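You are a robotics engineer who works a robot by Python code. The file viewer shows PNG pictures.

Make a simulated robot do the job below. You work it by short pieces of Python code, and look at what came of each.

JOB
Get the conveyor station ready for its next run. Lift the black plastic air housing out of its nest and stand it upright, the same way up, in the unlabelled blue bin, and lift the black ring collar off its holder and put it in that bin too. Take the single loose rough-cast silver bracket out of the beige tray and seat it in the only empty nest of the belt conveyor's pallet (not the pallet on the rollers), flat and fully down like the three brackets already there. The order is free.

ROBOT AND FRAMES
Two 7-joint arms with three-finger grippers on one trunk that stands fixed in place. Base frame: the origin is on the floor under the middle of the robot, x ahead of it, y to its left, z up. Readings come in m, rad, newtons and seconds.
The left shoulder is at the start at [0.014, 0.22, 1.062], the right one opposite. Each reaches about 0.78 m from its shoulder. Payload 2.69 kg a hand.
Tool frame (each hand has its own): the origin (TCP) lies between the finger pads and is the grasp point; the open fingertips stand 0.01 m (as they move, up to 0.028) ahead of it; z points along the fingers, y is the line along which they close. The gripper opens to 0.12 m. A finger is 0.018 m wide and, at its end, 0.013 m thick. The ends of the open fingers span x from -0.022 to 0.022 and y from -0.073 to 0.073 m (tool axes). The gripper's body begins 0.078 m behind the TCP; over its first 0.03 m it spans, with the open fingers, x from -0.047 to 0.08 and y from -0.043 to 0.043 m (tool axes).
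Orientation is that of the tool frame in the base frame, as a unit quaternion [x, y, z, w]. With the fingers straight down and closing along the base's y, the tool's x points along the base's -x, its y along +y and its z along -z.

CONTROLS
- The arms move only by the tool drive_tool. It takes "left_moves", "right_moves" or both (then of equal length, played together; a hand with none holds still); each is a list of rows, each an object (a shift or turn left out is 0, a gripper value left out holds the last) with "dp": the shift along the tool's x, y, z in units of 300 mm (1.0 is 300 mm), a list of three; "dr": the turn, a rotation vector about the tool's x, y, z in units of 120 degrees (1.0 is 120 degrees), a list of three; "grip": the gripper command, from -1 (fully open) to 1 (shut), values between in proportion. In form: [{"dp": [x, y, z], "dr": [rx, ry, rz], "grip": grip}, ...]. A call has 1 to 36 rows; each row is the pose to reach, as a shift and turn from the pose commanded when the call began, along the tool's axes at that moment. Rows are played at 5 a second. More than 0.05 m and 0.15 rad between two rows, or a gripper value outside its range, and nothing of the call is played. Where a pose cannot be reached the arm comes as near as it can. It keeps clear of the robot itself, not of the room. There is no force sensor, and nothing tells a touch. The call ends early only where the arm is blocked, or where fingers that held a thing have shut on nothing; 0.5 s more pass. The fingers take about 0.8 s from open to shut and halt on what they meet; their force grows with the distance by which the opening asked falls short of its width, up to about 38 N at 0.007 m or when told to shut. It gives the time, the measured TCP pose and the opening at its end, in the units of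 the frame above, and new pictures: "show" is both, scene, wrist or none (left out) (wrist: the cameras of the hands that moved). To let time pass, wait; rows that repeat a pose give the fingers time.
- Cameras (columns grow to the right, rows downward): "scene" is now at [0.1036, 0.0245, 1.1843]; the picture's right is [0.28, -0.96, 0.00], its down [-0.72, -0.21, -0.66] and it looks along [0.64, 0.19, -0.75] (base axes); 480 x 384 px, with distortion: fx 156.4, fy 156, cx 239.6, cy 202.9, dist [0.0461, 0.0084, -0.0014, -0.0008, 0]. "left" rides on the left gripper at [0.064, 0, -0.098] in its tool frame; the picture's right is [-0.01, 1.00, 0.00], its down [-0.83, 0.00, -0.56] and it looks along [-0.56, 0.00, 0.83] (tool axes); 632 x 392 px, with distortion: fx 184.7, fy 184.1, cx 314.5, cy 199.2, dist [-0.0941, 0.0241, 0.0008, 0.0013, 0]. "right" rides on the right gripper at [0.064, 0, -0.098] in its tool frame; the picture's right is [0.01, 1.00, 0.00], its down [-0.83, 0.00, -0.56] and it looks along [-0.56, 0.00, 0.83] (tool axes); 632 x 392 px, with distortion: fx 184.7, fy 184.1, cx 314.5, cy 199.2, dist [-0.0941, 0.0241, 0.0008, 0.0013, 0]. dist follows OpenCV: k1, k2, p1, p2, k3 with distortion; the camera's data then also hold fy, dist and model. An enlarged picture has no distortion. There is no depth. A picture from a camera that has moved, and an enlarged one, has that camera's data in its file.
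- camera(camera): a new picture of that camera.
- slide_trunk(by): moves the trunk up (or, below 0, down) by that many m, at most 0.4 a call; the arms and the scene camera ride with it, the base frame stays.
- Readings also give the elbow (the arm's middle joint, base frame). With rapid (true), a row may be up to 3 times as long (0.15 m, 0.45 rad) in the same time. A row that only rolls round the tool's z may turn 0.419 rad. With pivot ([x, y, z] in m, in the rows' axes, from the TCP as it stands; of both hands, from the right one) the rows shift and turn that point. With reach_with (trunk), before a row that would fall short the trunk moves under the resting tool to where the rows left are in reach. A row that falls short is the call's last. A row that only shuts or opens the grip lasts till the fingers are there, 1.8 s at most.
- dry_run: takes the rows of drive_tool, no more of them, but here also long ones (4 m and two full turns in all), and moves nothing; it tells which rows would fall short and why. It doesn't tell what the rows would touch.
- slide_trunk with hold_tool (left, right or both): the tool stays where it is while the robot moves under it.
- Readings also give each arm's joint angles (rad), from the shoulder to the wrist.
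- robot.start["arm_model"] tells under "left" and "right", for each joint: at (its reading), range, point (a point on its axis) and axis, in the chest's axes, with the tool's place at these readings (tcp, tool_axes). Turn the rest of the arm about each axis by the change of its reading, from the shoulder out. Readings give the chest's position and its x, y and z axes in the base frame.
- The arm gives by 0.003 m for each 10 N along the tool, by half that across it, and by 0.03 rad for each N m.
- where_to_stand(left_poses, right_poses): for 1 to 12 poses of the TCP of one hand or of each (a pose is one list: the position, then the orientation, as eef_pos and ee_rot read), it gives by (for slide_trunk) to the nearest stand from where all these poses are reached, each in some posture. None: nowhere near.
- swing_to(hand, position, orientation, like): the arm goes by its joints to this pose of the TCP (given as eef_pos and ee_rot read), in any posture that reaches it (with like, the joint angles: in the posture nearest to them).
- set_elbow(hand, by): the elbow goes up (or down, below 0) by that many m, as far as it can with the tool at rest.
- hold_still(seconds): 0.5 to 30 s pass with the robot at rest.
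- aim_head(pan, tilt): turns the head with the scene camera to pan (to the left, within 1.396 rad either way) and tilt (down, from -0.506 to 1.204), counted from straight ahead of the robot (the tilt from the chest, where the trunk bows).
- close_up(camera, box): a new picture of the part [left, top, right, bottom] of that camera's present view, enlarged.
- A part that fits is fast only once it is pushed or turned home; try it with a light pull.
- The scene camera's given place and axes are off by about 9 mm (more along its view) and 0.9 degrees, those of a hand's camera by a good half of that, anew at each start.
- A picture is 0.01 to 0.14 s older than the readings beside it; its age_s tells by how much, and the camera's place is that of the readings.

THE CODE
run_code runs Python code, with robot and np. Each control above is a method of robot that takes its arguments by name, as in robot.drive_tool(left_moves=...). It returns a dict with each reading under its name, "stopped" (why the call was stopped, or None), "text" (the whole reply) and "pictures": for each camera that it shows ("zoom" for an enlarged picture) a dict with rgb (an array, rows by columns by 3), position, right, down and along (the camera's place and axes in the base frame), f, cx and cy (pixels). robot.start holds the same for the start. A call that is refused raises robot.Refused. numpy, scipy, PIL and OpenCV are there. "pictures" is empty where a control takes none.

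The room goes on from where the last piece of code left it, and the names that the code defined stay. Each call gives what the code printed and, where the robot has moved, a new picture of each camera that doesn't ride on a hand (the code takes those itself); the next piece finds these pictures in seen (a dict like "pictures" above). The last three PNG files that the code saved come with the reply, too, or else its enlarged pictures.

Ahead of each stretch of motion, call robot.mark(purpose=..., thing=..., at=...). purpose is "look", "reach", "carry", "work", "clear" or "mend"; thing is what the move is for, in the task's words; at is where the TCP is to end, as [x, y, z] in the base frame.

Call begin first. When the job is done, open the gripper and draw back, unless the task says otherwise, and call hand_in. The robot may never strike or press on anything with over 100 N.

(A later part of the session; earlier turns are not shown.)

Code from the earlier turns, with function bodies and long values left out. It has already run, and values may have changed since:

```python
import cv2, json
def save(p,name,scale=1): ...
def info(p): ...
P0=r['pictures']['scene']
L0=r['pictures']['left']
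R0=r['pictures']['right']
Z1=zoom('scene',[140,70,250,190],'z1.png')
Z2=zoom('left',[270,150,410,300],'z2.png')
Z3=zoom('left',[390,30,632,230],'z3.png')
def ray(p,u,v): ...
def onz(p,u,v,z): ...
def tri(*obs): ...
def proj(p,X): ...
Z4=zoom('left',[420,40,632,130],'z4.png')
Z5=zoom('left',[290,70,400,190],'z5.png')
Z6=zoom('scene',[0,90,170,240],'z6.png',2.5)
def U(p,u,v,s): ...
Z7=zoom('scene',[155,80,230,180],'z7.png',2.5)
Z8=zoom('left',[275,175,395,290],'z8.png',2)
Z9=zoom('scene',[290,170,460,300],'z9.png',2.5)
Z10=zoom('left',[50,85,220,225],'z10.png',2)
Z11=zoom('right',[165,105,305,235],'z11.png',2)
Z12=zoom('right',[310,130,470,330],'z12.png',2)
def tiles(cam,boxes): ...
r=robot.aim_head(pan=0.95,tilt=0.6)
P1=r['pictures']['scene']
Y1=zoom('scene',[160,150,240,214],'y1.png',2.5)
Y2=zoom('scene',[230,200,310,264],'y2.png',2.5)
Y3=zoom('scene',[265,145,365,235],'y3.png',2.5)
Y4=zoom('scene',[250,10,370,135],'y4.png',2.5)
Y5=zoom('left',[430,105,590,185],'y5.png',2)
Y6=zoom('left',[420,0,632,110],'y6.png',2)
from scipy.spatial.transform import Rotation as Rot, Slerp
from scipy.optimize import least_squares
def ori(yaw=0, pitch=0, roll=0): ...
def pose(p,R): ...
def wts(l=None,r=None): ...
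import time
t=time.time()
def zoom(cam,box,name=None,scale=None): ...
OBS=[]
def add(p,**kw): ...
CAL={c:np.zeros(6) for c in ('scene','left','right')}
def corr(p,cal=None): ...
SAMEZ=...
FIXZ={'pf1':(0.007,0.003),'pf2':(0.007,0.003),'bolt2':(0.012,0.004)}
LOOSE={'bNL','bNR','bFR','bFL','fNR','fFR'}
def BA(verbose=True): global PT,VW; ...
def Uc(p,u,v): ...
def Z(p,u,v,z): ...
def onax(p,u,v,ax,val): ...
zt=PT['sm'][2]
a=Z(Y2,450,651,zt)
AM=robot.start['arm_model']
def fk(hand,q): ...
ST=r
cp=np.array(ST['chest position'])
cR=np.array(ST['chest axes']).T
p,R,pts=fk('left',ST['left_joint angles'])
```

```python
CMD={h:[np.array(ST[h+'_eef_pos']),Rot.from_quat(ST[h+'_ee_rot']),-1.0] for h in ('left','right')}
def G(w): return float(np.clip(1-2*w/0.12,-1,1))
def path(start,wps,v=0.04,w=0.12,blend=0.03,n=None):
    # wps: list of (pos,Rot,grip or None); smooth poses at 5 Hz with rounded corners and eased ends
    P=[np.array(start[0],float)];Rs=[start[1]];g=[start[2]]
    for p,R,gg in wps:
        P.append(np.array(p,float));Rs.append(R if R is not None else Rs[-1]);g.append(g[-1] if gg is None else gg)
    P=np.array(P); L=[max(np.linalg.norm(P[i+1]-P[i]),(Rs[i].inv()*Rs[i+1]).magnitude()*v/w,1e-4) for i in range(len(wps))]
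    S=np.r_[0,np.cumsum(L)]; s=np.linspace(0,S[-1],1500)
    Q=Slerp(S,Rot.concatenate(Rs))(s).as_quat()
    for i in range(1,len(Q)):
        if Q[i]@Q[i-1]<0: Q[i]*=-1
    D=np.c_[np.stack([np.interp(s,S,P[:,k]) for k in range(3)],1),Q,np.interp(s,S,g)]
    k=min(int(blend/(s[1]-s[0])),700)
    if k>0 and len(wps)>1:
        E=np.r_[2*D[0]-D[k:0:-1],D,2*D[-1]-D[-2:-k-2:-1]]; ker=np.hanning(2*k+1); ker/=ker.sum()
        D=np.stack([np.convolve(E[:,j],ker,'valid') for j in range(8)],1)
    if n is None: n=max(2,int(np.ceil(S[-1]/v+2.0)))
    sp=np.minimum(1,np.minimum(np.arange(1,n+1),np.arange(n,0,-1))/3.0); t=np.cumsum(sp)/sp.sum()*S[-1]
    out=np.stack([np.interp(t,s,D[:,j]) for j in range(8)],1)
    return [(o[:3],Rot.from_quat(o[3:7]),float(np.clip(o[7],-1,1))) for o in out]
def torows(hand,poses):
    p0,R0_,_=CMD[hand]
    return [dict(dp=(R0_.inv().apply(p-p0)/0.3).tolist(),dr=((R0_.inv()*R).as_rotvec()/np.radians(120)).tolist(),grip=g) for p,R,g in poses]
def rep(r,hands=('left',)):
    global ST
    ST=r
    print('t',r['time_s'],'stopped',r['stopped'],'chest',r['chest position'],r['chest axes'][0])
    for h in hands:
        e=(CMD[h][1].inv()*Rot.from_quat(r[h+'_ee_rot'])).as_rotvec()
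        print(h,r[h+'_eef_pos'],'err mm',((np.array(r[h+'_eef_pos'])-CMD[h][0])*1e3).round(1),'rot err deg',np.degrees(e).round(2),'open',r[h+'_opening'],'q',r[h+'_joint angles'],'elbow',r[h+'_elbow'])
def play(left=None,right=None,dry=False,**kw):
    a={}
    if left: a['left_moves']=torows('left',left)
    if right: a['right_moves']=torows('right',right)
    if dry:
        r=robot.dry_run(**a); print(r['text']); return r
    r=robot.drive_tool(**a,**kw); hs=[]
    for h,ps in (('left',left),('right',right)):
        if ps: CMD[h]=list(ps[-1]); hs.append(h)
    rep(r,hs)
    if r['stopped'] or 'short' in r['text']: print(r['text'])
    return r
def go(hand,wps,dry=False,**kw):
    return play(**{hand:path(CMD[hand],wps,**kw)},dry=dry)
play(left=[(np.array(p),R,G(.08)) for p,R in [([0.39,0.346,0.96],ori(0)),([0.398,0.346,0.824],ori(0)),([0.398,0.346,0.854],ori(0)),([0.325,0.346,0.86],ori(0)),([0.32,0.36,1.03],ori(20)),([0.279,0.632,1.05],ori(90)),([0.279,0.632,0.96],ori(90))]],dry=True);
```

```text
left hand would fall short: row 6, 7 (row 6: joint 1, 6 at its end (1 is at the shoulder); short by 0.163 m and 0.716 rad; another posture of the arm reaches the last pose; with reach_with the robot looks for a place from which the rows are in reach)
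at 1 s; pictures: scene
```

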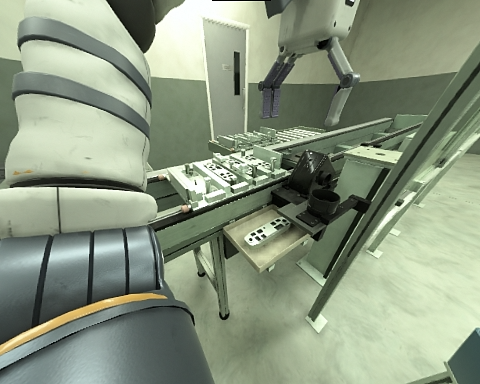

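```python
def chest(by=0.0):
    return np.array(ST['chest position']),np.array(ST['chest axes']).T
def ik_all(hand,p,R,ch=None,n=60,seed=0):
    cp,cR=ch or chest(); pt=cR.T@(np.array(p)-cp); Rt=cR.T@R.as_matrix()
    rg=np.array(AM[hand]['range']); rng=np.random.default_rng(seed); out=[]
    def f(q):
        a,b,_=fk(hand,q); return np.r_[a-pt,0.3*cv2.Rodrigues(b@Rt.T)[0].ravel()]
    for i in range(n):
        q0=rg[:,0]+rng.random(7)*(rg[:,1]-rg[:,0])
        s=least_squares(f,q0,bounds=(rg[:,0],rg[:,1]),max_nfev=40)
        if s.cost<1e-7: out.append(np.r_[s.x,cp+cR@fk(hand,s.x)[2][3]])
    out=np.array(out)
    return out[np.argsort(out[:,0])] if len(out) else out
np.set_printoptions(suppress=True,linewidth=160)
for p,R in [([0.398,0.346,0.824],ori(0)),([0.32,0.36,1.03],ori(20)),([0.279,0.632,1.05],ori(90)),([0.279,0.632,0.96],ori(90))]:
    o=ik_all('left',p,R); print(p); print(o[::max(1,len(o)//12)].round(2))
```

```text
[0.398, 0.346, 0.824]
[[-0.71  2.2  -2.57  1.73 -1.24 -1.11  0.53  0.17  0.45  1.16]
 [ 1.02  0.94  2.57  1.74 -1.95 -1.95  0.51  0.16  0.45  0.95]
 [ 1.04  0.96  2.52  1.74  1.21  1.93 -2.62  0.16  0.45  0.96]
 [ 1.11  1.    2.42  1.74 -1.87 -1.87  0.54  0.16  0.46  0.97]
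 [ 1.17  1.04  2.32  1.74 -1.83 -1.82  0.55  0.16  0.46  0.98]
 [ 1.27  1.08  2.18  1.74 -1.78 -1.76  0.57  0.16  0.47  1.  ]
 [ 1.27 -0.38 -2.18  1.74 -1.14  2.01  2.03  0.27  0.13  0.94]
 [ 1.31  1.09  2.11  1.74 -1.75 -1.73  0.58  0.16  0.47  1.01]
 [ 1.47  1.12  1.9   1.74 -1.69 -1.65  0.59  0.16  0.47  1.03]
 [ 1.59  1.14  1.74  1.74  1.5   1.59 -2.55  0.16  0.47  1.04]
 [ 1.88  1.13  1.37  1.74 -1.54 -1.46  0.6   0.16  0.47  1.07]
 [ 2.14  1.09  1.03  1.74 -1.44 -1.33  0.59  0.16  0.47  1.1 ]
 [ 2.31 -0.27 -0.77  1.74 -2.1   0.94  2.07  0.27  0.16  1.19]
 [ 2.33 -0.26 -0.74  1.74  1.01 -0.91 -1.05  0.27  0.17  1.2 ]
 [ 2.39 -0.19 -0.65  1.74 -2.25  0.84  2.16  0.26  0.18  1.21]
 [ 2.42  0.95  0.59  1.74 -1.25 -1.12  0.53  0.17  0.45  1.15]
 [ 2.48  0.88  0.48  1.74  1.97  1.04 -2.64  0.18  0.44  1.17]
 [ 2.54  0.08 -0.35  1.74  0.34 -0.64 -0.58  0.24  0.25  1.24]
 [ 2.55  0.77  0.32  1.74  2.11  0.93 -2.71  0.18  0.42  1.19]
 [ 2.56  0.74  0.28  1.74 -0.99 -0.9   0.41  0.19  0.41  1.2 ]
 [ 2.59  0.67  0.2   1.74  2.25  0.84 -2.79  0.19  0.4   1.21]]
[0.32, 0.36, 1.03]
[[-0.78  1.9  -1.62  1.83 -1.23 -2.01  1.01  0.11  0.49  1.13]
 [ 2.38  1.24  1.5   1.83  1.91  2.   -2.13  0.11  0.49  1.13]
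 [ 2.4   1.24  1.48  1.83 -1.23 -2.    1.01  0.11  0.49  1.13]
 [ 2.45  1.24  1.41  1.83 -1.21 -1.98  1.    0.11  0.49  1.14]
 [ 2.48  1.23  1.38  1.83  1.93  1.97 -2.14  0.11  0.49  1.14]
 [ 2.5   1.23  1.35  1.83  1.94  1.96 -2.15  0.11  0.49  1.14]
 [ 2.51  1.23  1.34  1.83 -1.2  -1.96  0.99  0.11  0.49  1.14]
 [ 2.66  1.21  1.15  1.83 -1.17 -1.9   0.97  0.1   0.48  1.15]
 [ 2.75 -0.39 -1.04  1.83 -2.43  1.36  2.4   0.18  0.13  1.28]
 [ 2.79  1.19  0.99  1.83  2.    1.85 -2.2   0.09  0.48  1.16]
 [ 2.88  1.16  0.86  1.83 -1.11 -1.81  0.92  0.09  0.48  1.18]
 [ 2.94  1.14  0.79  1.83  2.05  1.78 -2.23  0.09  0.48  1.18]
 [ 2.95 -0.24 -0.76  1.83  0.46 -1.21 -0.51  0.14  0.17  1.32]
 [ 2.96 -0.23 -0.75  1.83  0.45 -1.21 -0.5   0.14  0.17  1.32]]
[0.279, 0.632, 1.05]
[[-0.32  2.56  2.21  0.86  0.11 -1.53  0.52  0.14  0.4   1.25]
 [-0.31  2.55  2.24  0.86  0.08 -1.53  0.54  0.14  0.4   1.25]
 [-0.22  2.48  2.41  0.86 -0.15 -1.53  0.64  0.12  0.41  1.25]
 [-0.16  2.43  2.54  0.86 -0.31 -1.55  0.72  0.11  0.42  1.25]
 [-0.15  2.42  2.56  0.86  2.81  1.55 -2.41  0.11  0.43  1.25]
 [-0.15  2.42  2.56  0.86 -0.34 -1.55  0.73  0.11  0.43  1.25]
 [-0.15  2.42  2.56  0.86  2.8   1.55 -2.41  0.11  0.43  1.25]
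 [ 2.66  0.5  -1.21  0.86  0.48 -1.58  0.36  0.17  0.38  1.24]
 [ 2.68  0.51 -1.18  0.86  0.43 -1.57  0.38  0.17  0.39  1.25]
 [ 2.71  0.52 -1.13  0.86  0.37 -1.56  0.4   0.16  0.39  1.25]
 [ 2.75  0.54 -1.06  0.86 -2.86  1.54 -2.7   0.16  0.39  1.25]
 [ 2.78  0.56 -1.01  0.86  0.21 -1.54  0.47  0.15  0.39  1.25]
 [ 2.91  1.23  0.76  0.86 -1.53 -2.    1.06  0.08  0.49  1.16]
 [ 2.92  1.23  0.74  0.86  1.63  1.99 -2.08  0.08  0.49  1.16]
 [ 2.95  1.22  0.68  0.86 -1.48 -1.98  1.06  0.08  0.49  1.16]
 [ 2.95  1.22  0.67  0.86  1.66  1.98 -2.08  0.08  0.49  1.16]
 [ 2.97  1.21  0.64  0.86  1.68  1.97 -2.08  0.08  0.49  1.16]
 [ 2.97  0.7  -0.64  0.86 -0.27 -1.54  0.7   0.11  0.42  1.25]]
[0.279, 0.632, 0.96]
[[-0.14  2.36  2.53  1.12 -0.38 -1.26  0.79  0.1   0.44  1.24]
 [-0.12  2.34  2.55  1.12 -0.43 -1.27  0.81  0.1   0.44  1.24]
 [-0.11  2.33  2.56  1.12  2.7   1.28 -2.32  0.09  0.44  1.23]
 [-0.11  1.7  -2.57  1.13  1.57  1.86 -1.96  0.05  0.51  1.1 ]
 [ 1.69  1.48  2.14  1.13 -1.8  -2.01  1.16  0.06  0.51  1.07]
 [ 1.77  1.48  2.05  1.12  1.35  2.   -1.98  0.06  0.51  1.07]
 [ 1.87  1.49  1.93  1.12 -1.77 -1.99  1.16  0.06  0.51  1.08]
 [ 2.24  1.49  1.51  1.12  1.42  1.96 -1.97  0.06  0.51  1.08]
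 [ 2.48  1.49  1.25  1.12 -1.69 -1.94  1.17  0.06  0.51  1.09]
 [ 2.73  0.57 -0.95  1.12  0.22 -1.24  0.45  0.16  0.4   1.24]
 [ 2.87  1.47  0.78  1.12  1.52  1.89 -1.96  0.05  0.51  1.1 ]
 [ 2.96  0.75 -0.67  1.13  2.86  1.24 -2.41  0.11  0.43  1.24]
 [ 2.96  1.45  0.66  1.12 -1.59 -1.87  1.18  0.05  0.51  1.1 ]]
at 1 s; pictures: none, as the robot has not moved
```

```python
for zc in (1.04,1.03,1.02,1.01):
    print(zc)
    play(left=[(np.array(p),R,G(.08)) for p,R in [([0.39,0.346,0.96],ori(0)),([0.398,0.346,0.824],ori(0)),([0.398,0.346,0.854],ori(0)),([0.325,0.346,0.86],ori(0)),([0.32,0.35,0.96],ori(10)),([0.31,0.40,zc],ori(45)),([0.29,0.52,zc],ori(80)),([0.279,0.632,zc],ori(90)),([0.279,0.632,0.96],ori(90))]],dry=True);
for p,R in [([0.38,0.346,0.96],ori(0)),([0.32,0.35,0.96],ori(10)),([0.31,0.40,1.03],ori(45)),([0.29,0.52,1.03],ori(80)),([0.279,0.632,1.03],ori(90))]:
    o=ik_all('left',p,R,n=80); o=o[(o[:,0]>1)&(o[:,5]<0)]; o=o[np.argsort(o[:,2])]; print(p); print(o[::max(1,len(o)//10)].round(2))
```

```text
1.04
left hand would fall short: row 7, 8, 9 (row 7: joint 1, 6 at its end (1 is at the shoulder); short by 0.065 m and 0.332 rad; another posture of the arm reaches the last pose; with reach_with the robot looks for a place from which the rows are in reach)
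1.03
left hand would fall short: row 7, 8, 9 (row 7: joint 1, 6 at its end (1 is at the shoulder); short by 0.054 m and 0.262 rad; another posture of the arm reaches the last pose; with reach_with the robot looks for a place from which the rows are in reach)
1.02
left hand would fall short: row 7, 8 (row 7: joint 1, 6 at its end (1 is at the shoulder); short by 0.042 m and 0.209 rad; another posture of the arm reaches the last pose; with reach_with the robot looks for a place from which the rows are in reach)
1.01
left hand would fall short: row 7, 8 (row 7: joint 1, 6 at its end (1 is at the shoulder); short by 0.032 m and 0.157 rad; another posture of the arm reaches the last pose; with reach_with the robot looks for a place from which the rows are in reach)
[0.38, 0.346, 0.96]
[[ 2.54 -0.38 -0.97  1.74  0.89 -1.27 -1.02  0.22  0.13  1.24]
 [ 2.76 -0.17 -0.62  1.74  0.52 -1.06 -0.75  0.19  0.19  1.29]
 [ 2.86  0.01 -0.43  1.74  0.22 -0.98 -0.51  0.17  0.23  1.31]
 [ 2.91  0.14 -0.3   1.74  0.01 -0.96 -0.34  0.16  0.27  1.31]
 [ 2.92  0.17 -0.27  1.74 -0.05 -0.96 -0.29  0.15  0.28  1.31]
 [ 2.93  0.2  -0.25  1.74 -0.1  -0.96 -0.25  0.15  0.29  1.31]
 [ 2.96  0.42 -0.05  1.74 -0.44 -1.03  0.03  0.14  0.34  1.3 ]
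 [ 2.9   0.78  0.33  1.74 -0.89 -1.27  0.37  0.13  0.42  1.24]
 [ 2.54  1.07  0.96  1.74 -1.22 -1.61  0.56  0.14  0.47  1.16]
 [ 1.99  1.14  1.69  1.74 -1.42 -1.87  0.63  0.16  0.47  1.1 ]
 [ 1.94  1.13  1.76  1.74 -1.44 -1.89  0.63  0.16  0.47  1.09]
 [ 1.93  1.13  1.77  1.74 -1.44 -1.9   0.63  0.16  0.47  1.09]
 [ 1.79  1.12  1.95  1.74 -1.49 -1.96  0.64  0.16  0.47  1.08]
 [ 1.79  1.12  1.95  1.74 -1.49 -1.96  0.64  0.16  0.47  1.08]
 [ 1.73  1.1   2.04  1.74 -1.52 -2.    0.64  0.17  0.47  1.07]
 [ 1.71  1.1   2.06  1.73 -1.52 -2.01  0.64  0.17  0.47  1.07]]
[0.32, 0.35, 0.96]
[[ 2.87 -0.24 -0.7   1.99  0.57 -0.99 -0.74  0.16  0.17  1.31]
 [ 2.95 -0.13 -0.59  1.99  0.4  -0.93 -0.59  0.15  0.2   1.32]
 [ 2.95 -0.12 -0.58  1.99  0.39 -0.92 -0.58  0.14  0.2   1.32]
 [ 2.96 -0.12 -0.57  1.99  0.38 -0.92 -0.57  0.14  0.2   1.32]
 [ 2.96 -0.11 -0.57  1.99  0.37 -0.92 -0.56  0.14  0.2   1.32]
 [ 2.97 -0.1  -0.56  1.99  0.35 -0.91 -0.55  0.14  0.21  1.32]
 [ 2.97 -0.1  -0.56  1.99  0.35 -0.91 -0.55  0.14  0.21  1.32]
 [ 2.96  1.16  0.57  1.99 -1.16 -1.55  0.78  0.08  0.48  1.17]
 [ 2.76  1.24  0.83  1.99 -1.23 -1.66  0.82  0.09  0.49  1.15]
 [ 2.6   1.28  1.03  1.99 -1.26 -1.72  0.84  0.1   0.49  1.13]
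 [ 2.26  1.31  1.43  1.99 -1.32 -1.82  0.87  0.1   0.49  1.11]
 [ 1.79  1.3   1.98  1.99 -1.39 -1.96  0.9   0.12  0.49  1.07]
 [ 1.68  1.28  2.1   1.98 -1.4  -1.99  0.91  0.12  0.49  1.07]
 [ 1.68  1.28  2.11  1.99 -1.4  -1.99  0.91  0.12  0.49  1.07]
 [ 1.65  1.28  2.14  1.99 -1.41 -2.    0.91  0.12  0.49  1.06]
 [ 1.65  1.27  2.14  1.99 -1.41 -2.    0.91  0.12  0.49  1.06]]
[0.31, 0.4, 1.03]
[[ 2.   -0.31 -1.97  1.79  1.23 -1.97 -0.8   0.29  0.16  1.14]
 [ 2.93 -0.15 -0.84  1.79  0.43 -1.21 -0.15  0.15  0.2   1.32]
 [ 2.95 -0.14 -0.82  1.79  0.41 -1.2  -0.13  0.14  0.2   1.32]
 [ 2.96 -0.13 -0.81  1.79  0.39 -1.2  -0.12  0.14  0.2   1.32]
 [ 2.96 -0.13 -0.81  1.79  0.39 -1.19 -0.11  0.14  0.2   1.32]
 [ 2.96 -0.13 -0.81  1.79  0.39 -1.19 -0.11  0.14  0.2   1.32]
 [ 2.96 -0.12 -0.8   1.79  0.38 -1.19 -0.1   0.14  0.2   1.33]
 [ 2.96 -0.12 -0.8   1.79  0.38 -1.19 -0.1   0.14  0.21  1.33]
 [ 2.95  1.25  0.82  1.79 -1.18 -1.89  1.25  0.07  0.49  1.16]
 [ 2.93  1.26  0.84  1.79 -1.18 -1.89  1.26  0.07  0.49  1.16]
 [ 2.91  1.26  0.88  1.79 -1.19 -1.9   1.26  0.08  0.49  1.15]
 [ 2.76  1.29  1.07  1.79 -1.22 -1.96  1.28  0.08  0.49  1.14]
 [ 2.74  1.3   1.09  1.79 -1.23 -1.96  1.29  0.08  0.49  1.14]
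 [ 2.65  1.31  1.19  1.79 -1.24 -1.99  1.29  0.09  0.49  1.13]
 [ 2.64  1.31  1.2   1.79 -1.24 -1.99  1.3   0.09  0.49  1.13]
 [ 2.6   1.31  1.26  1.79 -1.25 -2.    1.3   0.09  0.5   1.13]
 [ 2.59  1.31  1.27  1.79 -1.25 -2.    1.3   0.09  0.5   1.13]]
[0.29, 0.52, 1.03]
[[ 1.98  0.11 -2.02  1.49  1.38 -2.01 -0.29  0.29  0.28  1.13]
 [ 2.23  0.03 -1.73  1.49  1.12 -1.74 -0.2   0.27  0.26  1.19]
 [ 2.3   0.02 -1.65  1.5   1.05 -1.67 -0.16  0.26  0.25  1.21]
 [ 2.47  0.02 -1.45  1.5   0.86 -1.51 -0.06  0.24  0.25  1.25]
 [ 2.55  0.04 -1.36  1.5   0.76 -1.45  0.01  0.22  0.26  1.26]
 [ 2.61  0.05 -1.3   1.49  0.7  -1.41  0.05  0.21  0.26  1.27]
 [ 2.78  0.11 -1.1   1.49  0.47 -1.3   0.21  0.18  0.28  1.3 ]
 [ 2.8   0.13 -1.07  1.49  0.42 -1.29  0.25  0.17  0.28  1.3 ]
 [ 2.91  0.19 -0.94  1.49  0.25 -1.25  0.38  0.15  0.3   1.31]
 [ 2.93  0.21 -0.92  1.49  0.22 -1.24  0.4   0.14  0.3   1.31]
 [ 2.94  0.21 -0.91  1.49  0.21 -1.24  0.41  0.14  0.3   1.31]
 [ 2.95  0.23 -0.89  1.49  0.17 -1.23  0.44  0.13  0.31  1.31]]
[0.279, 0.632, 1.03]
[[ 2.42  0.45 -1.52  0.94  0.9  -1.65  0.17  0.21  0.37  1.21]
 [ 2.53  0.46 -1.37  0.94  0.71 -1.58  0.24  0.2   0.38  1.23]
 [ 2.68  0.51 -1.15  0.94  0.42 -1.49  0.37  0.17  0.38  1.25]
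 [ 2.73  0.53 -1.08  0.94  0.32 -1.48  0.41  0.16  0.39  1.25]
 [ 2.79  0.56 -0.98  0.94  0.18 -1.46  0.48  0.15  0.4   1.25]
 [ 2.85  0.6  -0.88  0.94  0.05 -1.45  0.55  0.14  0.4   1.25]
 [ 2.85  0.6  -0.88  0.94  0.04 -1.45  0.55  0.14  0.4   1.25]
 [ 2.94  0.67 -0.72  0.94 -0.18 -1.46  0.66  0.12  0.42  1.25]
 [ 2.95  1.28  0.7   0.94 -1.52 -1.97  1.1   0.07  0.49  1.15]
 [ 2.85  1.31  0.88  0.94 -1.6  -2.01  1.1   0.07  0.5   1.14]]
at 1 s; pictures: scene
```

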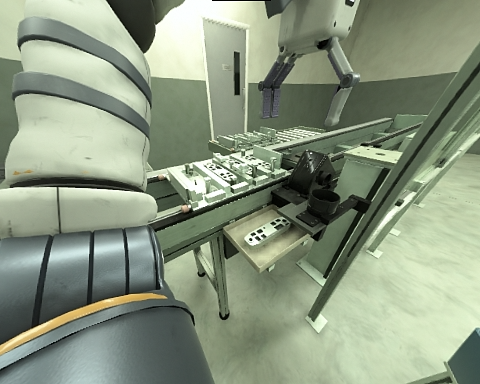

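```python
def lean(R,rx=0,ry=0): return Rot.from_rotvec(np.radians([rx,ry,0]))*R
for zc,ln in ((1.04,14),(1.03,14),(1.03,8),(1.02,8)):
    print(zc,ln)
    play(left=[(np.array(p),R,G(.08)) for p,R in [([0.39,0.346,0.96],ori(0)),([0.398,0.346,0.824],ori(0)),([0.398,0.346,0.854],ori(0)),([0.33,0.346,0.86],ori(0)),([0.335,0.35,0.96],ori(10)),([0.36,0.42,zc],lean(ori(45),ln)),([0.34,0.55,zc+.01],lean(ori(80),ln)),([0.33,0.62,zc],ori(90)),([0.279,0.632,zc],ori(90)),([0.279,0.632,0.96],ori(90))]],dry=True);
go('left',[([0.385,0.346,0.97],ori(0),G(0.08))],dry=True);
```

```text
1.04 14
every row is in reach
1.03 14
every row is in reach
1.03 8
every row is in reach
1.02 8
every row is in reach
every row is in reach
at 1 s; pictures: scene
```

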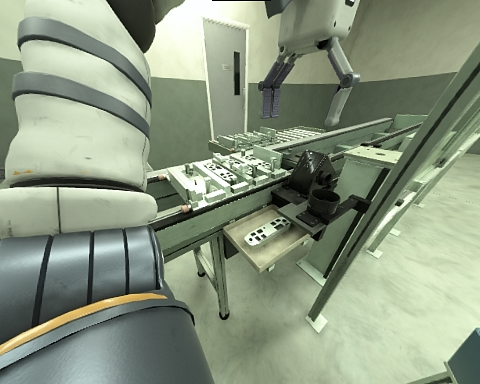

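```python
robot.mark(purpose='reach',thing='loose silver bracket in the beige tray',at=[0.398,0.346,0.824])
go('left',[([0.39,0.345,0.99],ori(0),G(0.08))])
L1=robot.camera(camera='left')['pictures']['left']; L1['cam']='left'; save(L1,'l1.png',2)
A1=zoom('left',[255,20,375,200],'a1.png')
A2=zoom('left',[215,170,415,330],'a2.png')
```

```text
t 3.2 stopped None chest [-0.0062, 0.0004, 1.0653] [0.9799, 0.0, -0.1995]
left [0.3902, 0.3454, 0.9907] err mm [0.2 0.4 0.7] rot err deg [0.11 0.23 0.11] open 0.0796 q [2.752, 0.923, 0.693, 1.641, -1.044, -1.532, 0.456] elbow [0.1373, 0.4415, 1.2078]
at 3 s; pictures: scene, l1.png, a1.png, a2.png
```

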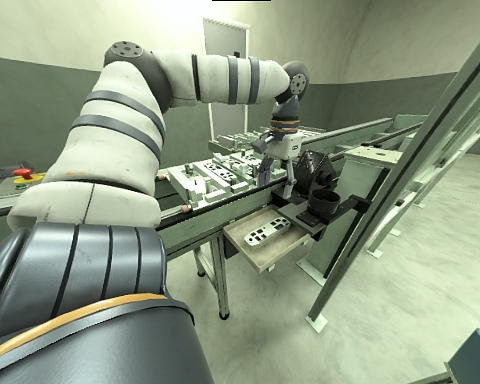

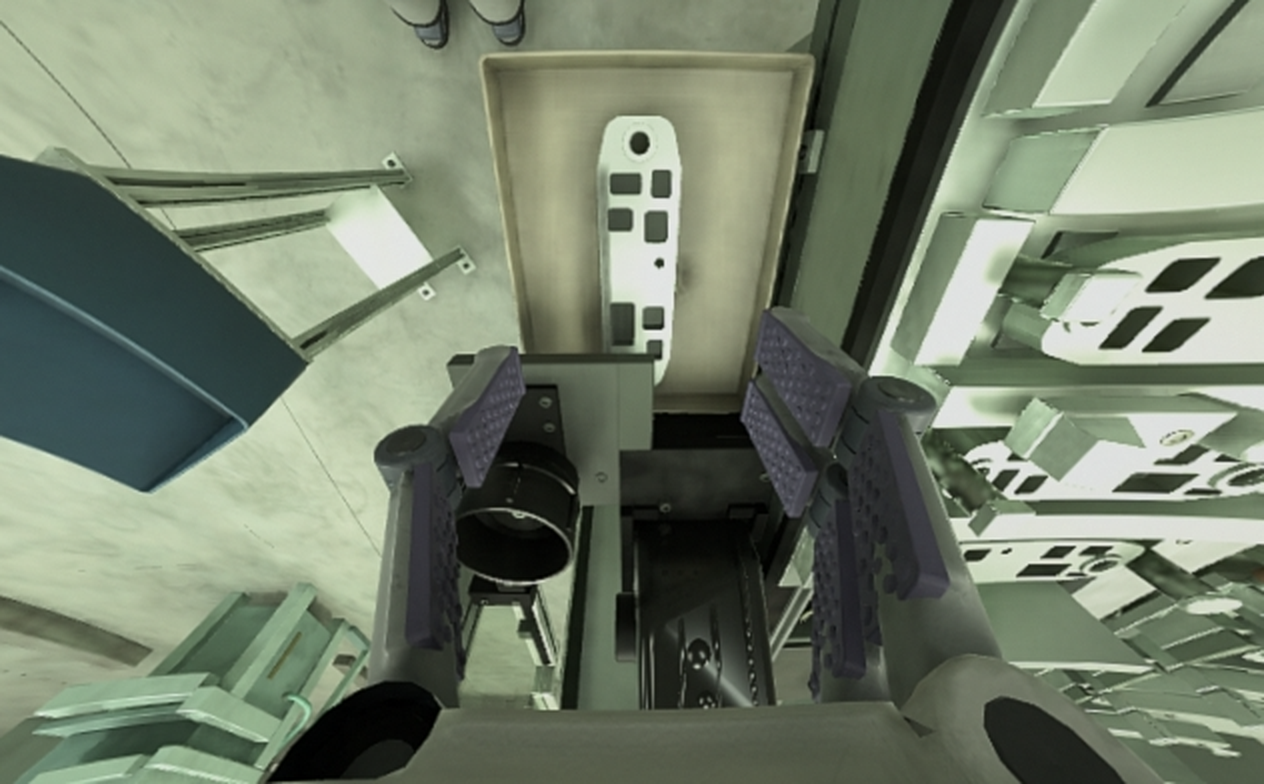

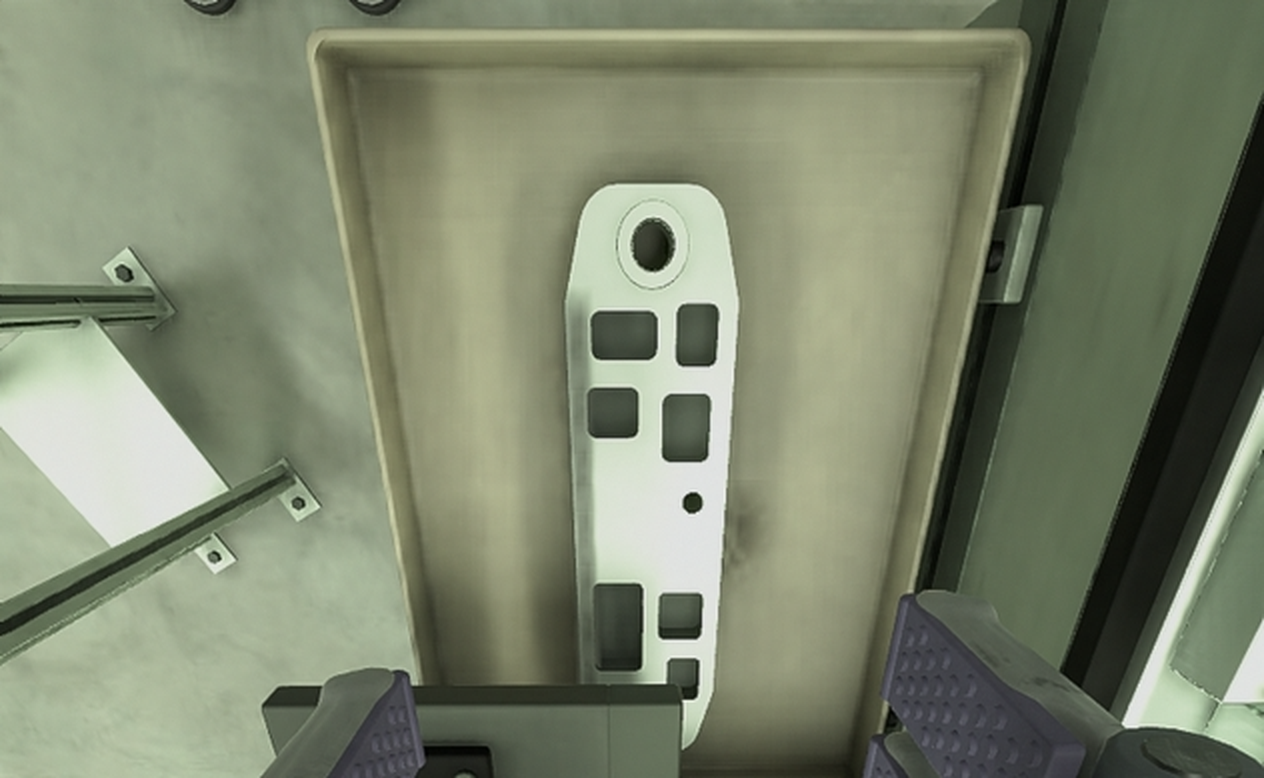

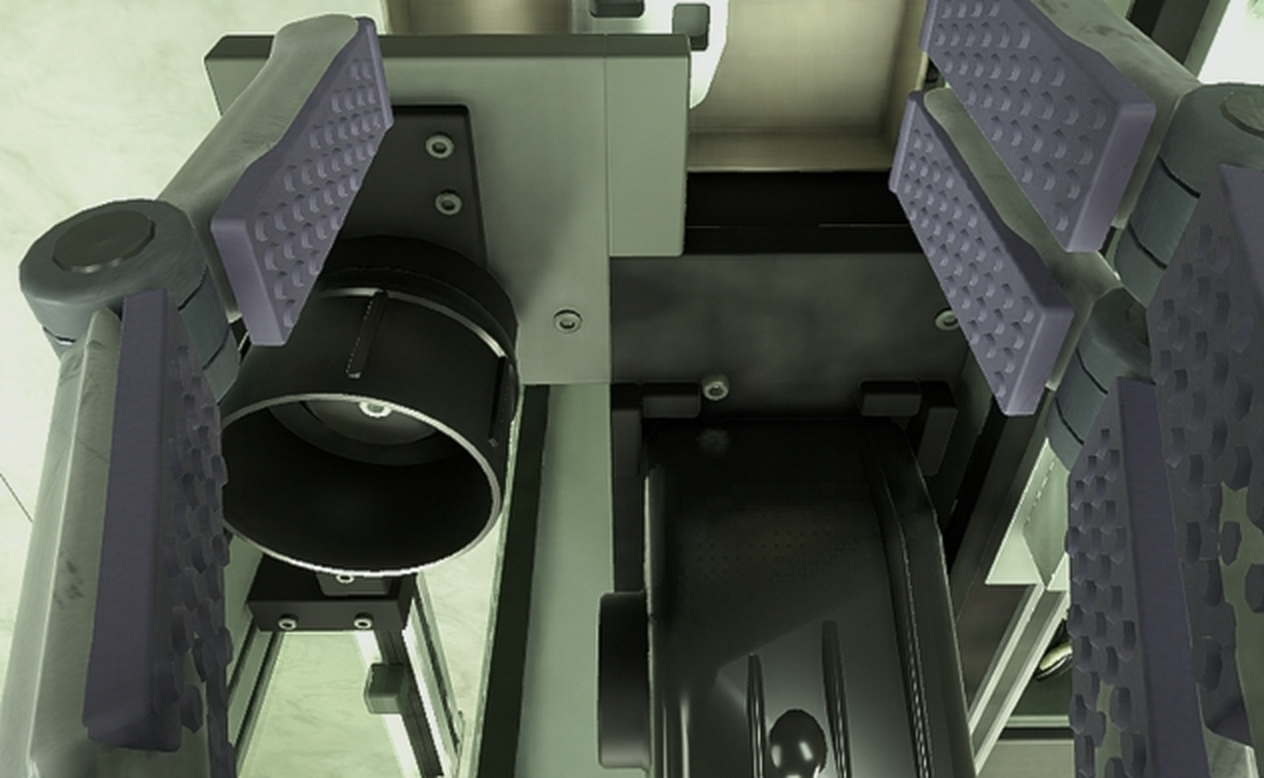

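```python
add(A1,hA=(652.5,244),sm=(692.5,502),w1=(697.5,335),w2=(624,335),w3=(686.5,428),w4=(613,413),w5=(680.5,616),w6=(618,628),bolt1=(124,272),bolt2=(298,503),bolt3=(213,556))
add(A2,s1=(439,146),s2=(448,202.5),s5=(567,321),s6=(948,320),s7=(715,389),s9=(363,623),s10=(287,623))
A3=zoom('left',[450,40,632,200],'a3.png')
A4=zoom('scene',[245,135,325,199],'a4.png')
A5=zoom('left',[0,60,170,255],'a5.png')
S1=ST
```

```text
at 3 s; pictures: a3.png, a4.png, a5.png
```

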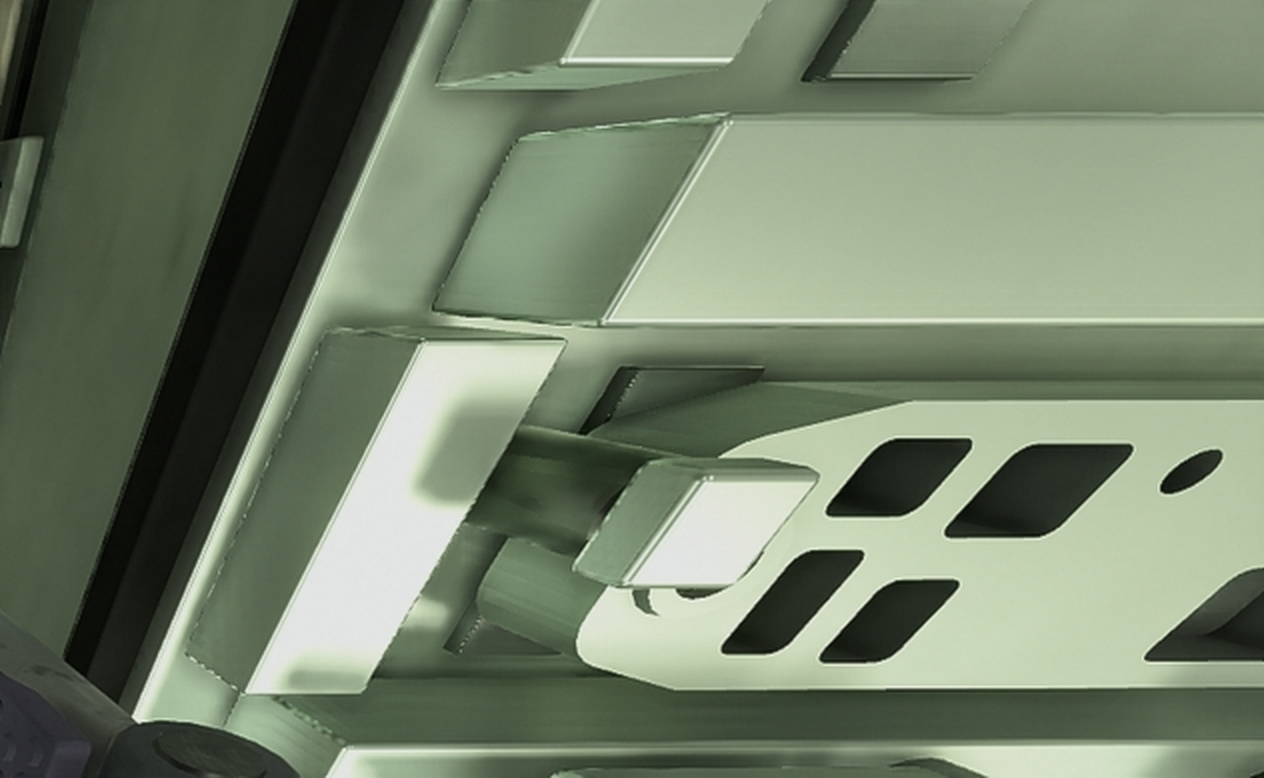

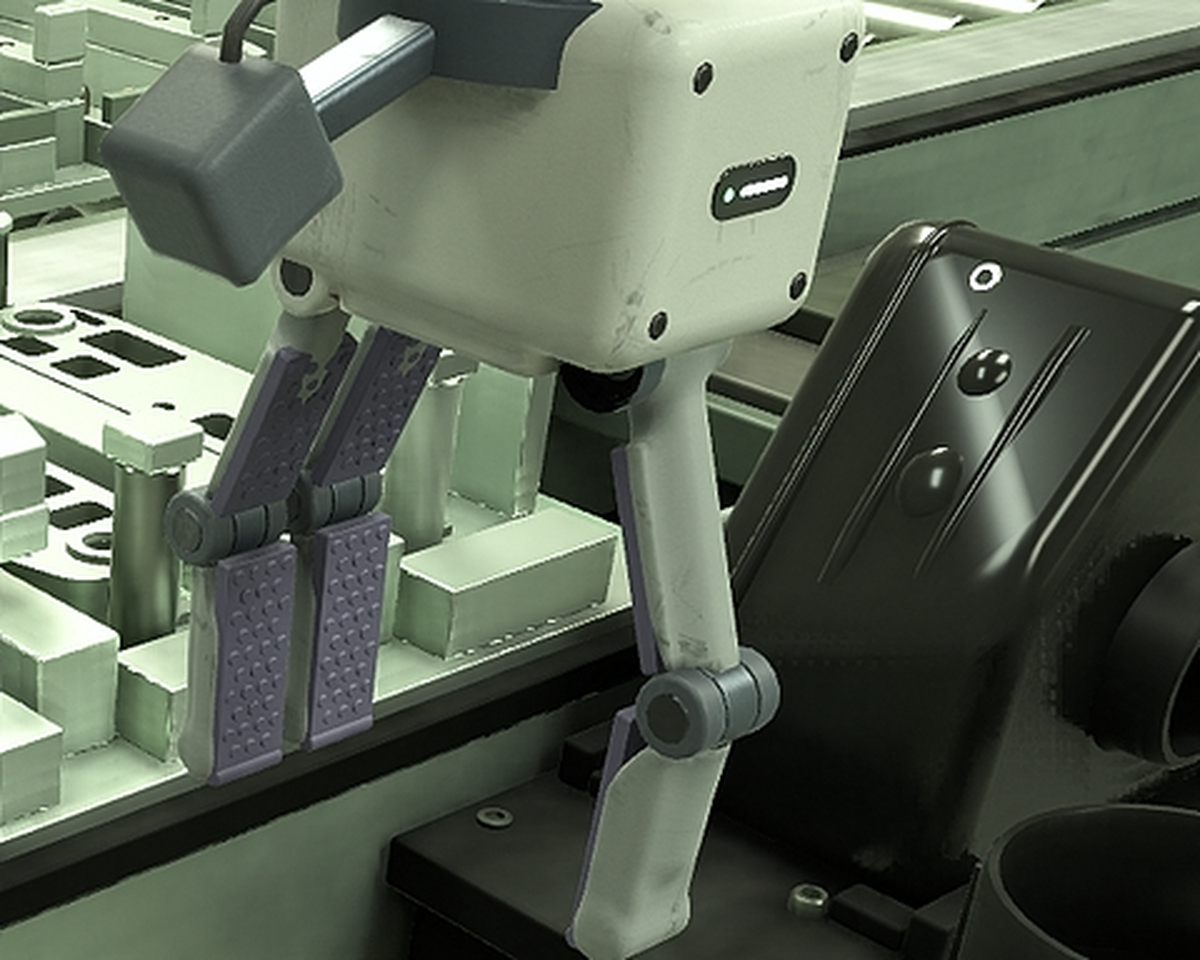

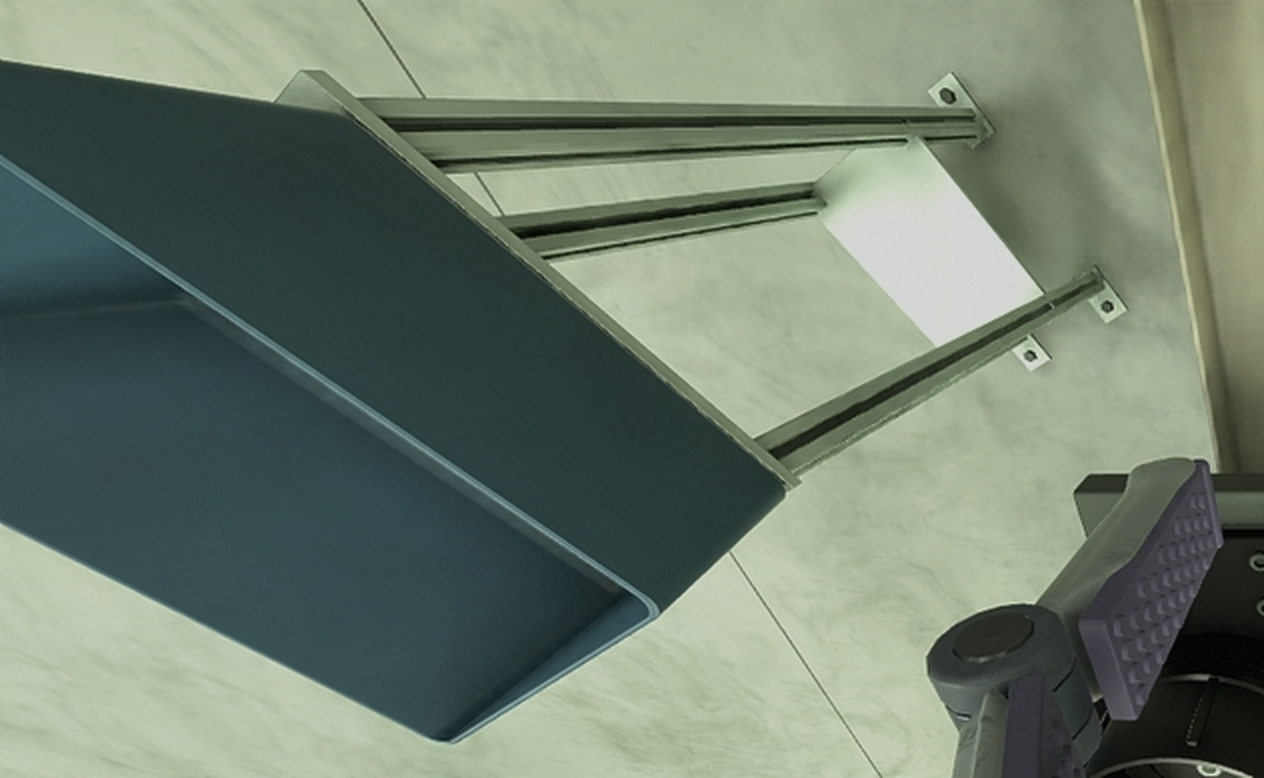

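```python
add(A3,e1=(562,63),e2=(730,63),d1a=(728,120),d1b=(603,322),n2w1=(899,477),n2w3=(1039,490),n2w4=(890,621),sm2=(1191,471))
add(A5,bolt1=(948,96),bolt2=(1107,306),bolt3=(1030,355),st=(301,70),bFL=(658,611),bFR=(447,742),fNR=(181,300))
add(A4,t1=(217,783),t2=(282,761),t3=(308,749),t4=(372,728),t5=(568,942),kn=(668,721),ring=(985,276),s6=(494,816),s7=(808,895))
add(A1,t1=(903,595),t2=(882,700),t5=(408,672))
add(A2,t2=(921,50),t3=(910,92),t4=(890,188),t5=(373,18),kn=(104,243))
FIXZ.update(bolt1=(0.012,0.004),bolt3=(0.012,0.004)); SAMEZ.append(['bolt1','bolt2','bolt3'])
LOOSE|={'t1','t2','t3','t4','t5','kn','st'}
BA(False)
def intool(X,S,h='left'): return Rot.from_quat(S[h+'_ee_rot']).inv().apply(np.array(X)-np.array(S[h+'_eef_pos'])).round(4)
for n in ('t1','t2','t3','t4','t5','kn'): print(n,intool(PT[n],S1))
for n in ('hA','hB','sm','pinB','thin','d1a','sm2','s1','ring','bNL','bFL','fNR','fFR'): print(n,PT[n].round(4))
```

```text
scene [-2.8  3.1 -0.9] [-0.23  0.52  0.11] +- [1.4 2.2 2.2] [0.13 0.17 0.16]
left [-3.2  1.3  8.5] [0.09 0.42 0.06] +- [1.9 2.  2.6] [0.14 0.17 0.18]
right [0.  3.3 3. ] [-0.63  0.35  0.23] +- [2.1 2.3 2.6] [0.17 0.2  0.2 ]
rms 0.39 [('s5', 'scene', np.int64(2), np.float64(1.2)), ('s7', 'scene', np.int64(0), np.float64(0.9)), ('w1', 'right', np.int64(3), np.float64(0.9)), ('w6', 'left', np.int64(1), np.float64(0.9)), ('pal', 'left', np.int64(1), np.float64(0.9))]
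t1 [0.0177 0.0403 0.0208]
t2 [-0.0017  0.0412  0.0223]
t3 [-0.0085  0.0405  0.0213]
t4 [-0.0281  0.0411  0.0225]
t5 [ 0.0042 -0.0411  0.0221]
kn [ 0.0055 -0.0539 -0.0295]
hA [0.3196 0.3503 0.8032]
hB [0.4859 0.348  0.8032]
sm [0.3968 0.3662 0.8012]
pinB [0.2826 0.722  0.9276]
thin [0.2642 0.6357 0.9269]
d1a [0.3191 0.5052 0.9352]
sm2 [0.3686 0.6349 0.9303]
s1 [0.4687 0.2868 0.8795]
ring [0.6512 0.408  1.0168]
bNL [ 0.3063 -0.2244  0.7809]
bFL [ 0.5653 -0.0866  0.7809]
fNR [ 0.4232 -0.3982  0.6573]
fFR [ 0.6445 -0.2838  0.6529]
at 3 s; pictures: none, as the robot has not moved
```

```python
FIXP={}
def toolpt(n,xyz,S,sig,h='left'): FIXP[n]=(np.array(S[h+'_eef_pos']),Rot.from_quat(S[h+'_ee_rot']).as_matrix(),np.array(xyz),np.array(sig))
for n,xyz in dict(t1=(.022,.04,.0235),t2=(.004,.04,.0235),t3=(-.004,.04,.0235),t4=(-.022,.04,.0235),t5=(.009,-.04,.0235)).items(): toolpt(n,xyz,S1,(.0008,.001,.0015))
def BA(verbose=True):
    from collections import defaultdict
    by=defaultdict(list)
    for n,p,u,v in OBS: by[n].append((p,u,v))
    names=[n for n in by if n in FIXP or max(np.linalg.norm(o[0]['position']-by[n][0][0]['position']) for o in by[n])>0.03]
    X0=np.array([FIXP[n][0]+FIXP[n][1]@FIXP[n][2] if n in FIXP else tri(*by[n])[0] for n in names]); ix={n:i for i,n in enumerate(names)}
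    cams=['scene','left','right']; views={}
    rows=[]
    for n,p,u,v in OBS:
        if n not in ix: continue
        R=np.stack([p['right'],p['down'],p['along']],1); u_,_,vt=np.linalg.svd(R); R=u_@vt
        o,d=ray(p,u,v); key=(p['cam'],)+tuple(np.round(o,2)); vi=views.setdefault(key,len(views))
        rows.append((ix[n],cams.index(p['cam']),vi,o,R,R.T@d,(0.5/p['f'])*(4 if n in LOOSE else 1),n))
    I=np.array([r[0] for r in rows]);C=np.array([r[1] for r in rows]);V=np.array([r[2] for r in rows]);O=np.array([r[3] for r in rows]);RR=np.array([r[4] for r in rows]);D=np.array([r[5] for r in rows]);S=np.array([r[6] for r in rows])
    nv=len(views)
    sig=np.array([[.006,.006,.009]+[.01]*3,[.003,.003,.005]+[.006]*3,[.003,.003,.005]+[.006]*3])
    def f(x,raw=False):
        c=x[:18].reshape(3,6); w=x[18:18+6*nv].reshape(nv,6); X=x[18+6*nv:].reshape(-1,3)
        cc=c[C]+w[V]
        q=np.einsum('nij,ni->nj',RR,X[I]-O)-cc[:,:3]
        q=Rot.from_rotvec(-cc[:,3:]).apply(q); q/=np.linalg.norm(q,axis=1)[:,None]
        e=(q-D)/S[:,None]
        if raw: return np.linalg.norm(e,axis=1)
        out=[e.ravel(),(c/sig).ravel(),(w/np.array([.0004]*3+[.001]*3)).ravel()]
        for g in SAMEZ:
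            z=np.array([X[ix[n],2] for n in g if n in ix]); out.append((z-z.mean())/0.0004)
        out.append(np.array([(X[ix[n],2]-z)/s for n,(z,s) in FIXZ.items() if n in ix]))
        for n,(p0,R,xyz,sg) in FIXP.items():
            if n in ix: out.append((R.T@(X[ix[n]]-p0)-xyz)/sg)
        return np.concatenate(out)
    sol=least_squares(f,np.r_[np.zeros(18+6*nv),X0.ravel()],loss='soft_l1',f_scale=2,x_scale=0.001)
    c=sol.x[:18].reshape(3,6); X=sol.x[18+6*nv:].reshape(-1,3)
    sd=np.sqrt(np.diag(np.linalg.inv(sol.jac.T@sol.jac)))
    for i,k in enumerate(cams):
        CAL[k]=c[i]; print(k,(c[i,:3]*1e3).round(1),np.degrees(c[i,3:]).round(2),'+-',(sd[6*i:6*i+3]*1e3).round(1),np.degrees(sd[6*i+3:6*i+6]).round(2))
    e=f(sol.x,True); print('rms',np.sqrt((e**2).mean()).round(2),[(rows[i][7],cams[C[i]],int(V[i]),float(e[i].round(1))) for i in np.argsort(-e)[:5]])
    global PT,VW
    PT={n:X[ix[n]] for n in names}; VW={k:sol.x[18+6*i:24+6*i] for k,i in views.items()}
    sdX=sd[18+6*nv:].reshape(-1,3)
    for n in (names if verbose is True else verbose or []): print(n,PT[n].round(4),(sdX[ix[n]]*1e3).round(1))
BA(['hA','hB','sm','pinB','thin','d1a','sm2','s1','ring','bNL','bFL','fNR','fFR'])
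for n in ('t1','t2','t3','t4','t5','kn'): print(n,intool(PT[n],S1))
zt=PT['sm'][2]
print('edges',[Z(A1,*q,zt) for q in [(565,300),(739,300),(581,680),(714,690),(652,184)]])
print('plate',tri(Uc(Y2,715,145),Uc(Z5,635,603),Uc(A2,690,58)),tri(Uc(Y2,706,192),Uc(Z5,630,588),Uc(A2,686,35)))
```

```text
scene [-4.3  6.2  0.3] [-0.24  0.38  0.  ] +- [0.9 1.  1.2] [0.11 0.11 0.12]
left [-3.5 -3.3  9.1] [ 0.14  0.57 -0.09] +- [0.7 0.7 1. ] [0.12 0.11 0.13]
right [0.8 0.4 4.9] [-0.55  0.5   0.05] +- [1.7 1.5 1.4] [0.14 0.14 0.14]
rms 0.58 [('s5', 'scene', 2, 1.8), ('s7', 'scene', 0, 1.5), ('w1', 'right', 3, 1.4), ('pal', 'left', 1, 1.4), ('w6', 'left', 1, 1.4)]
hA [0.3156 0.3501 0.8021] [0.7 0.7 1.2]
hB [0.4809 0.3483 0.8021] [1.3 1.  1.3]
sm [0.3923 0.3661 0.8002] [0.7 0.7 1.2]
pinB [0.2776 0.7198 0.9259] [1.1 2.  1.4]
thin [0.2595 0.6338 0.9251] [1.  1.5 1.3]
d1a [0.3146 0.5041 0.9335] [0.7 0.9 1.1]
sm2 [0.3634 0.6334 0.9285] [1.  1.3 1.2]
s1 [0.4642 0.2875 0.8778] [0.8 0.6 1.1]
ring [0.6451 0.4084 1.0145] [1.6 1.1 1.2]
bNL [ 0.3047 -0.2223  0.7789] [2.  2.6 2.8]
bFL [ 0.5621 -0.084   0.7789] [2.8 2.2 2.8]
fNR [ 0.4216 -0.3949  0.6558] [3.6 7.4 8.1]
fFR [ 0.6414 -0.28    0.6516] [7.  5.6 8.8]
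t1 [0.022  0.0401 0.0231]
t2 [0.0036 0.0403 0.0232]
t3 [-0.004   0.0402  0.0233]
t4 [-0.0222  0.0401  0.0233]
t5 [ 0.0087 -0.0407  0.0236]
kn [ 0.0096 -0.0537 -0.0272]
edges [array([0.33  , 0.3222, 0.8002]), array([0.33  , 0.3781, 0.8002]), array([0.4645, 0.3222, 0.8002]), array([0.4694, 0.3787, 0.8002]), array([0.3009, 0.3497, 0.8002])]
plate (array([0.442 , 0.3594, 0.8658]), [0.0001, 0.0005, 0.0005]) (array([0.4415, 0.3593, 0.852 ]), [0.0001, 0.0003, 0.0003])
at 3 s; pictures: none, as the robot has not moved
```

```python
go('left',[([0.397,0.350,0.90],ori(0),G(0.072)),([0.397,0.350,0.838],ori(0),G(0.072))],v=0.035)
S2=ST
L2=robot.camera(camera='left')['pictures']['left']; L2['cam']='left'
B1=zoom('left',[230,0,410,170],'b1.png')
B2=zoom('left',[230,140,410,270],'b2.png')
B3=zoom('scene',[230,190,310,254],'b3.png')
```

```text
t 5.1 stopped None chest [-0.0061, -0.0003, 1.0682] [0.9815, 0.0, -0.1916]
left [0.3964, 0.3493, 0.836] err mm [-0.6 -0.7 -2. ] rot err deg [0.11 0.   0.11] open 0.0715 q [2.438, 0.972, 0.609, 1.738, -1.246, -1.157, 0.517] elbow [0.1671, 0.4503, 1.1543]
at 5 s; pictures: scene, b1.png, b2.png, b3.png
```

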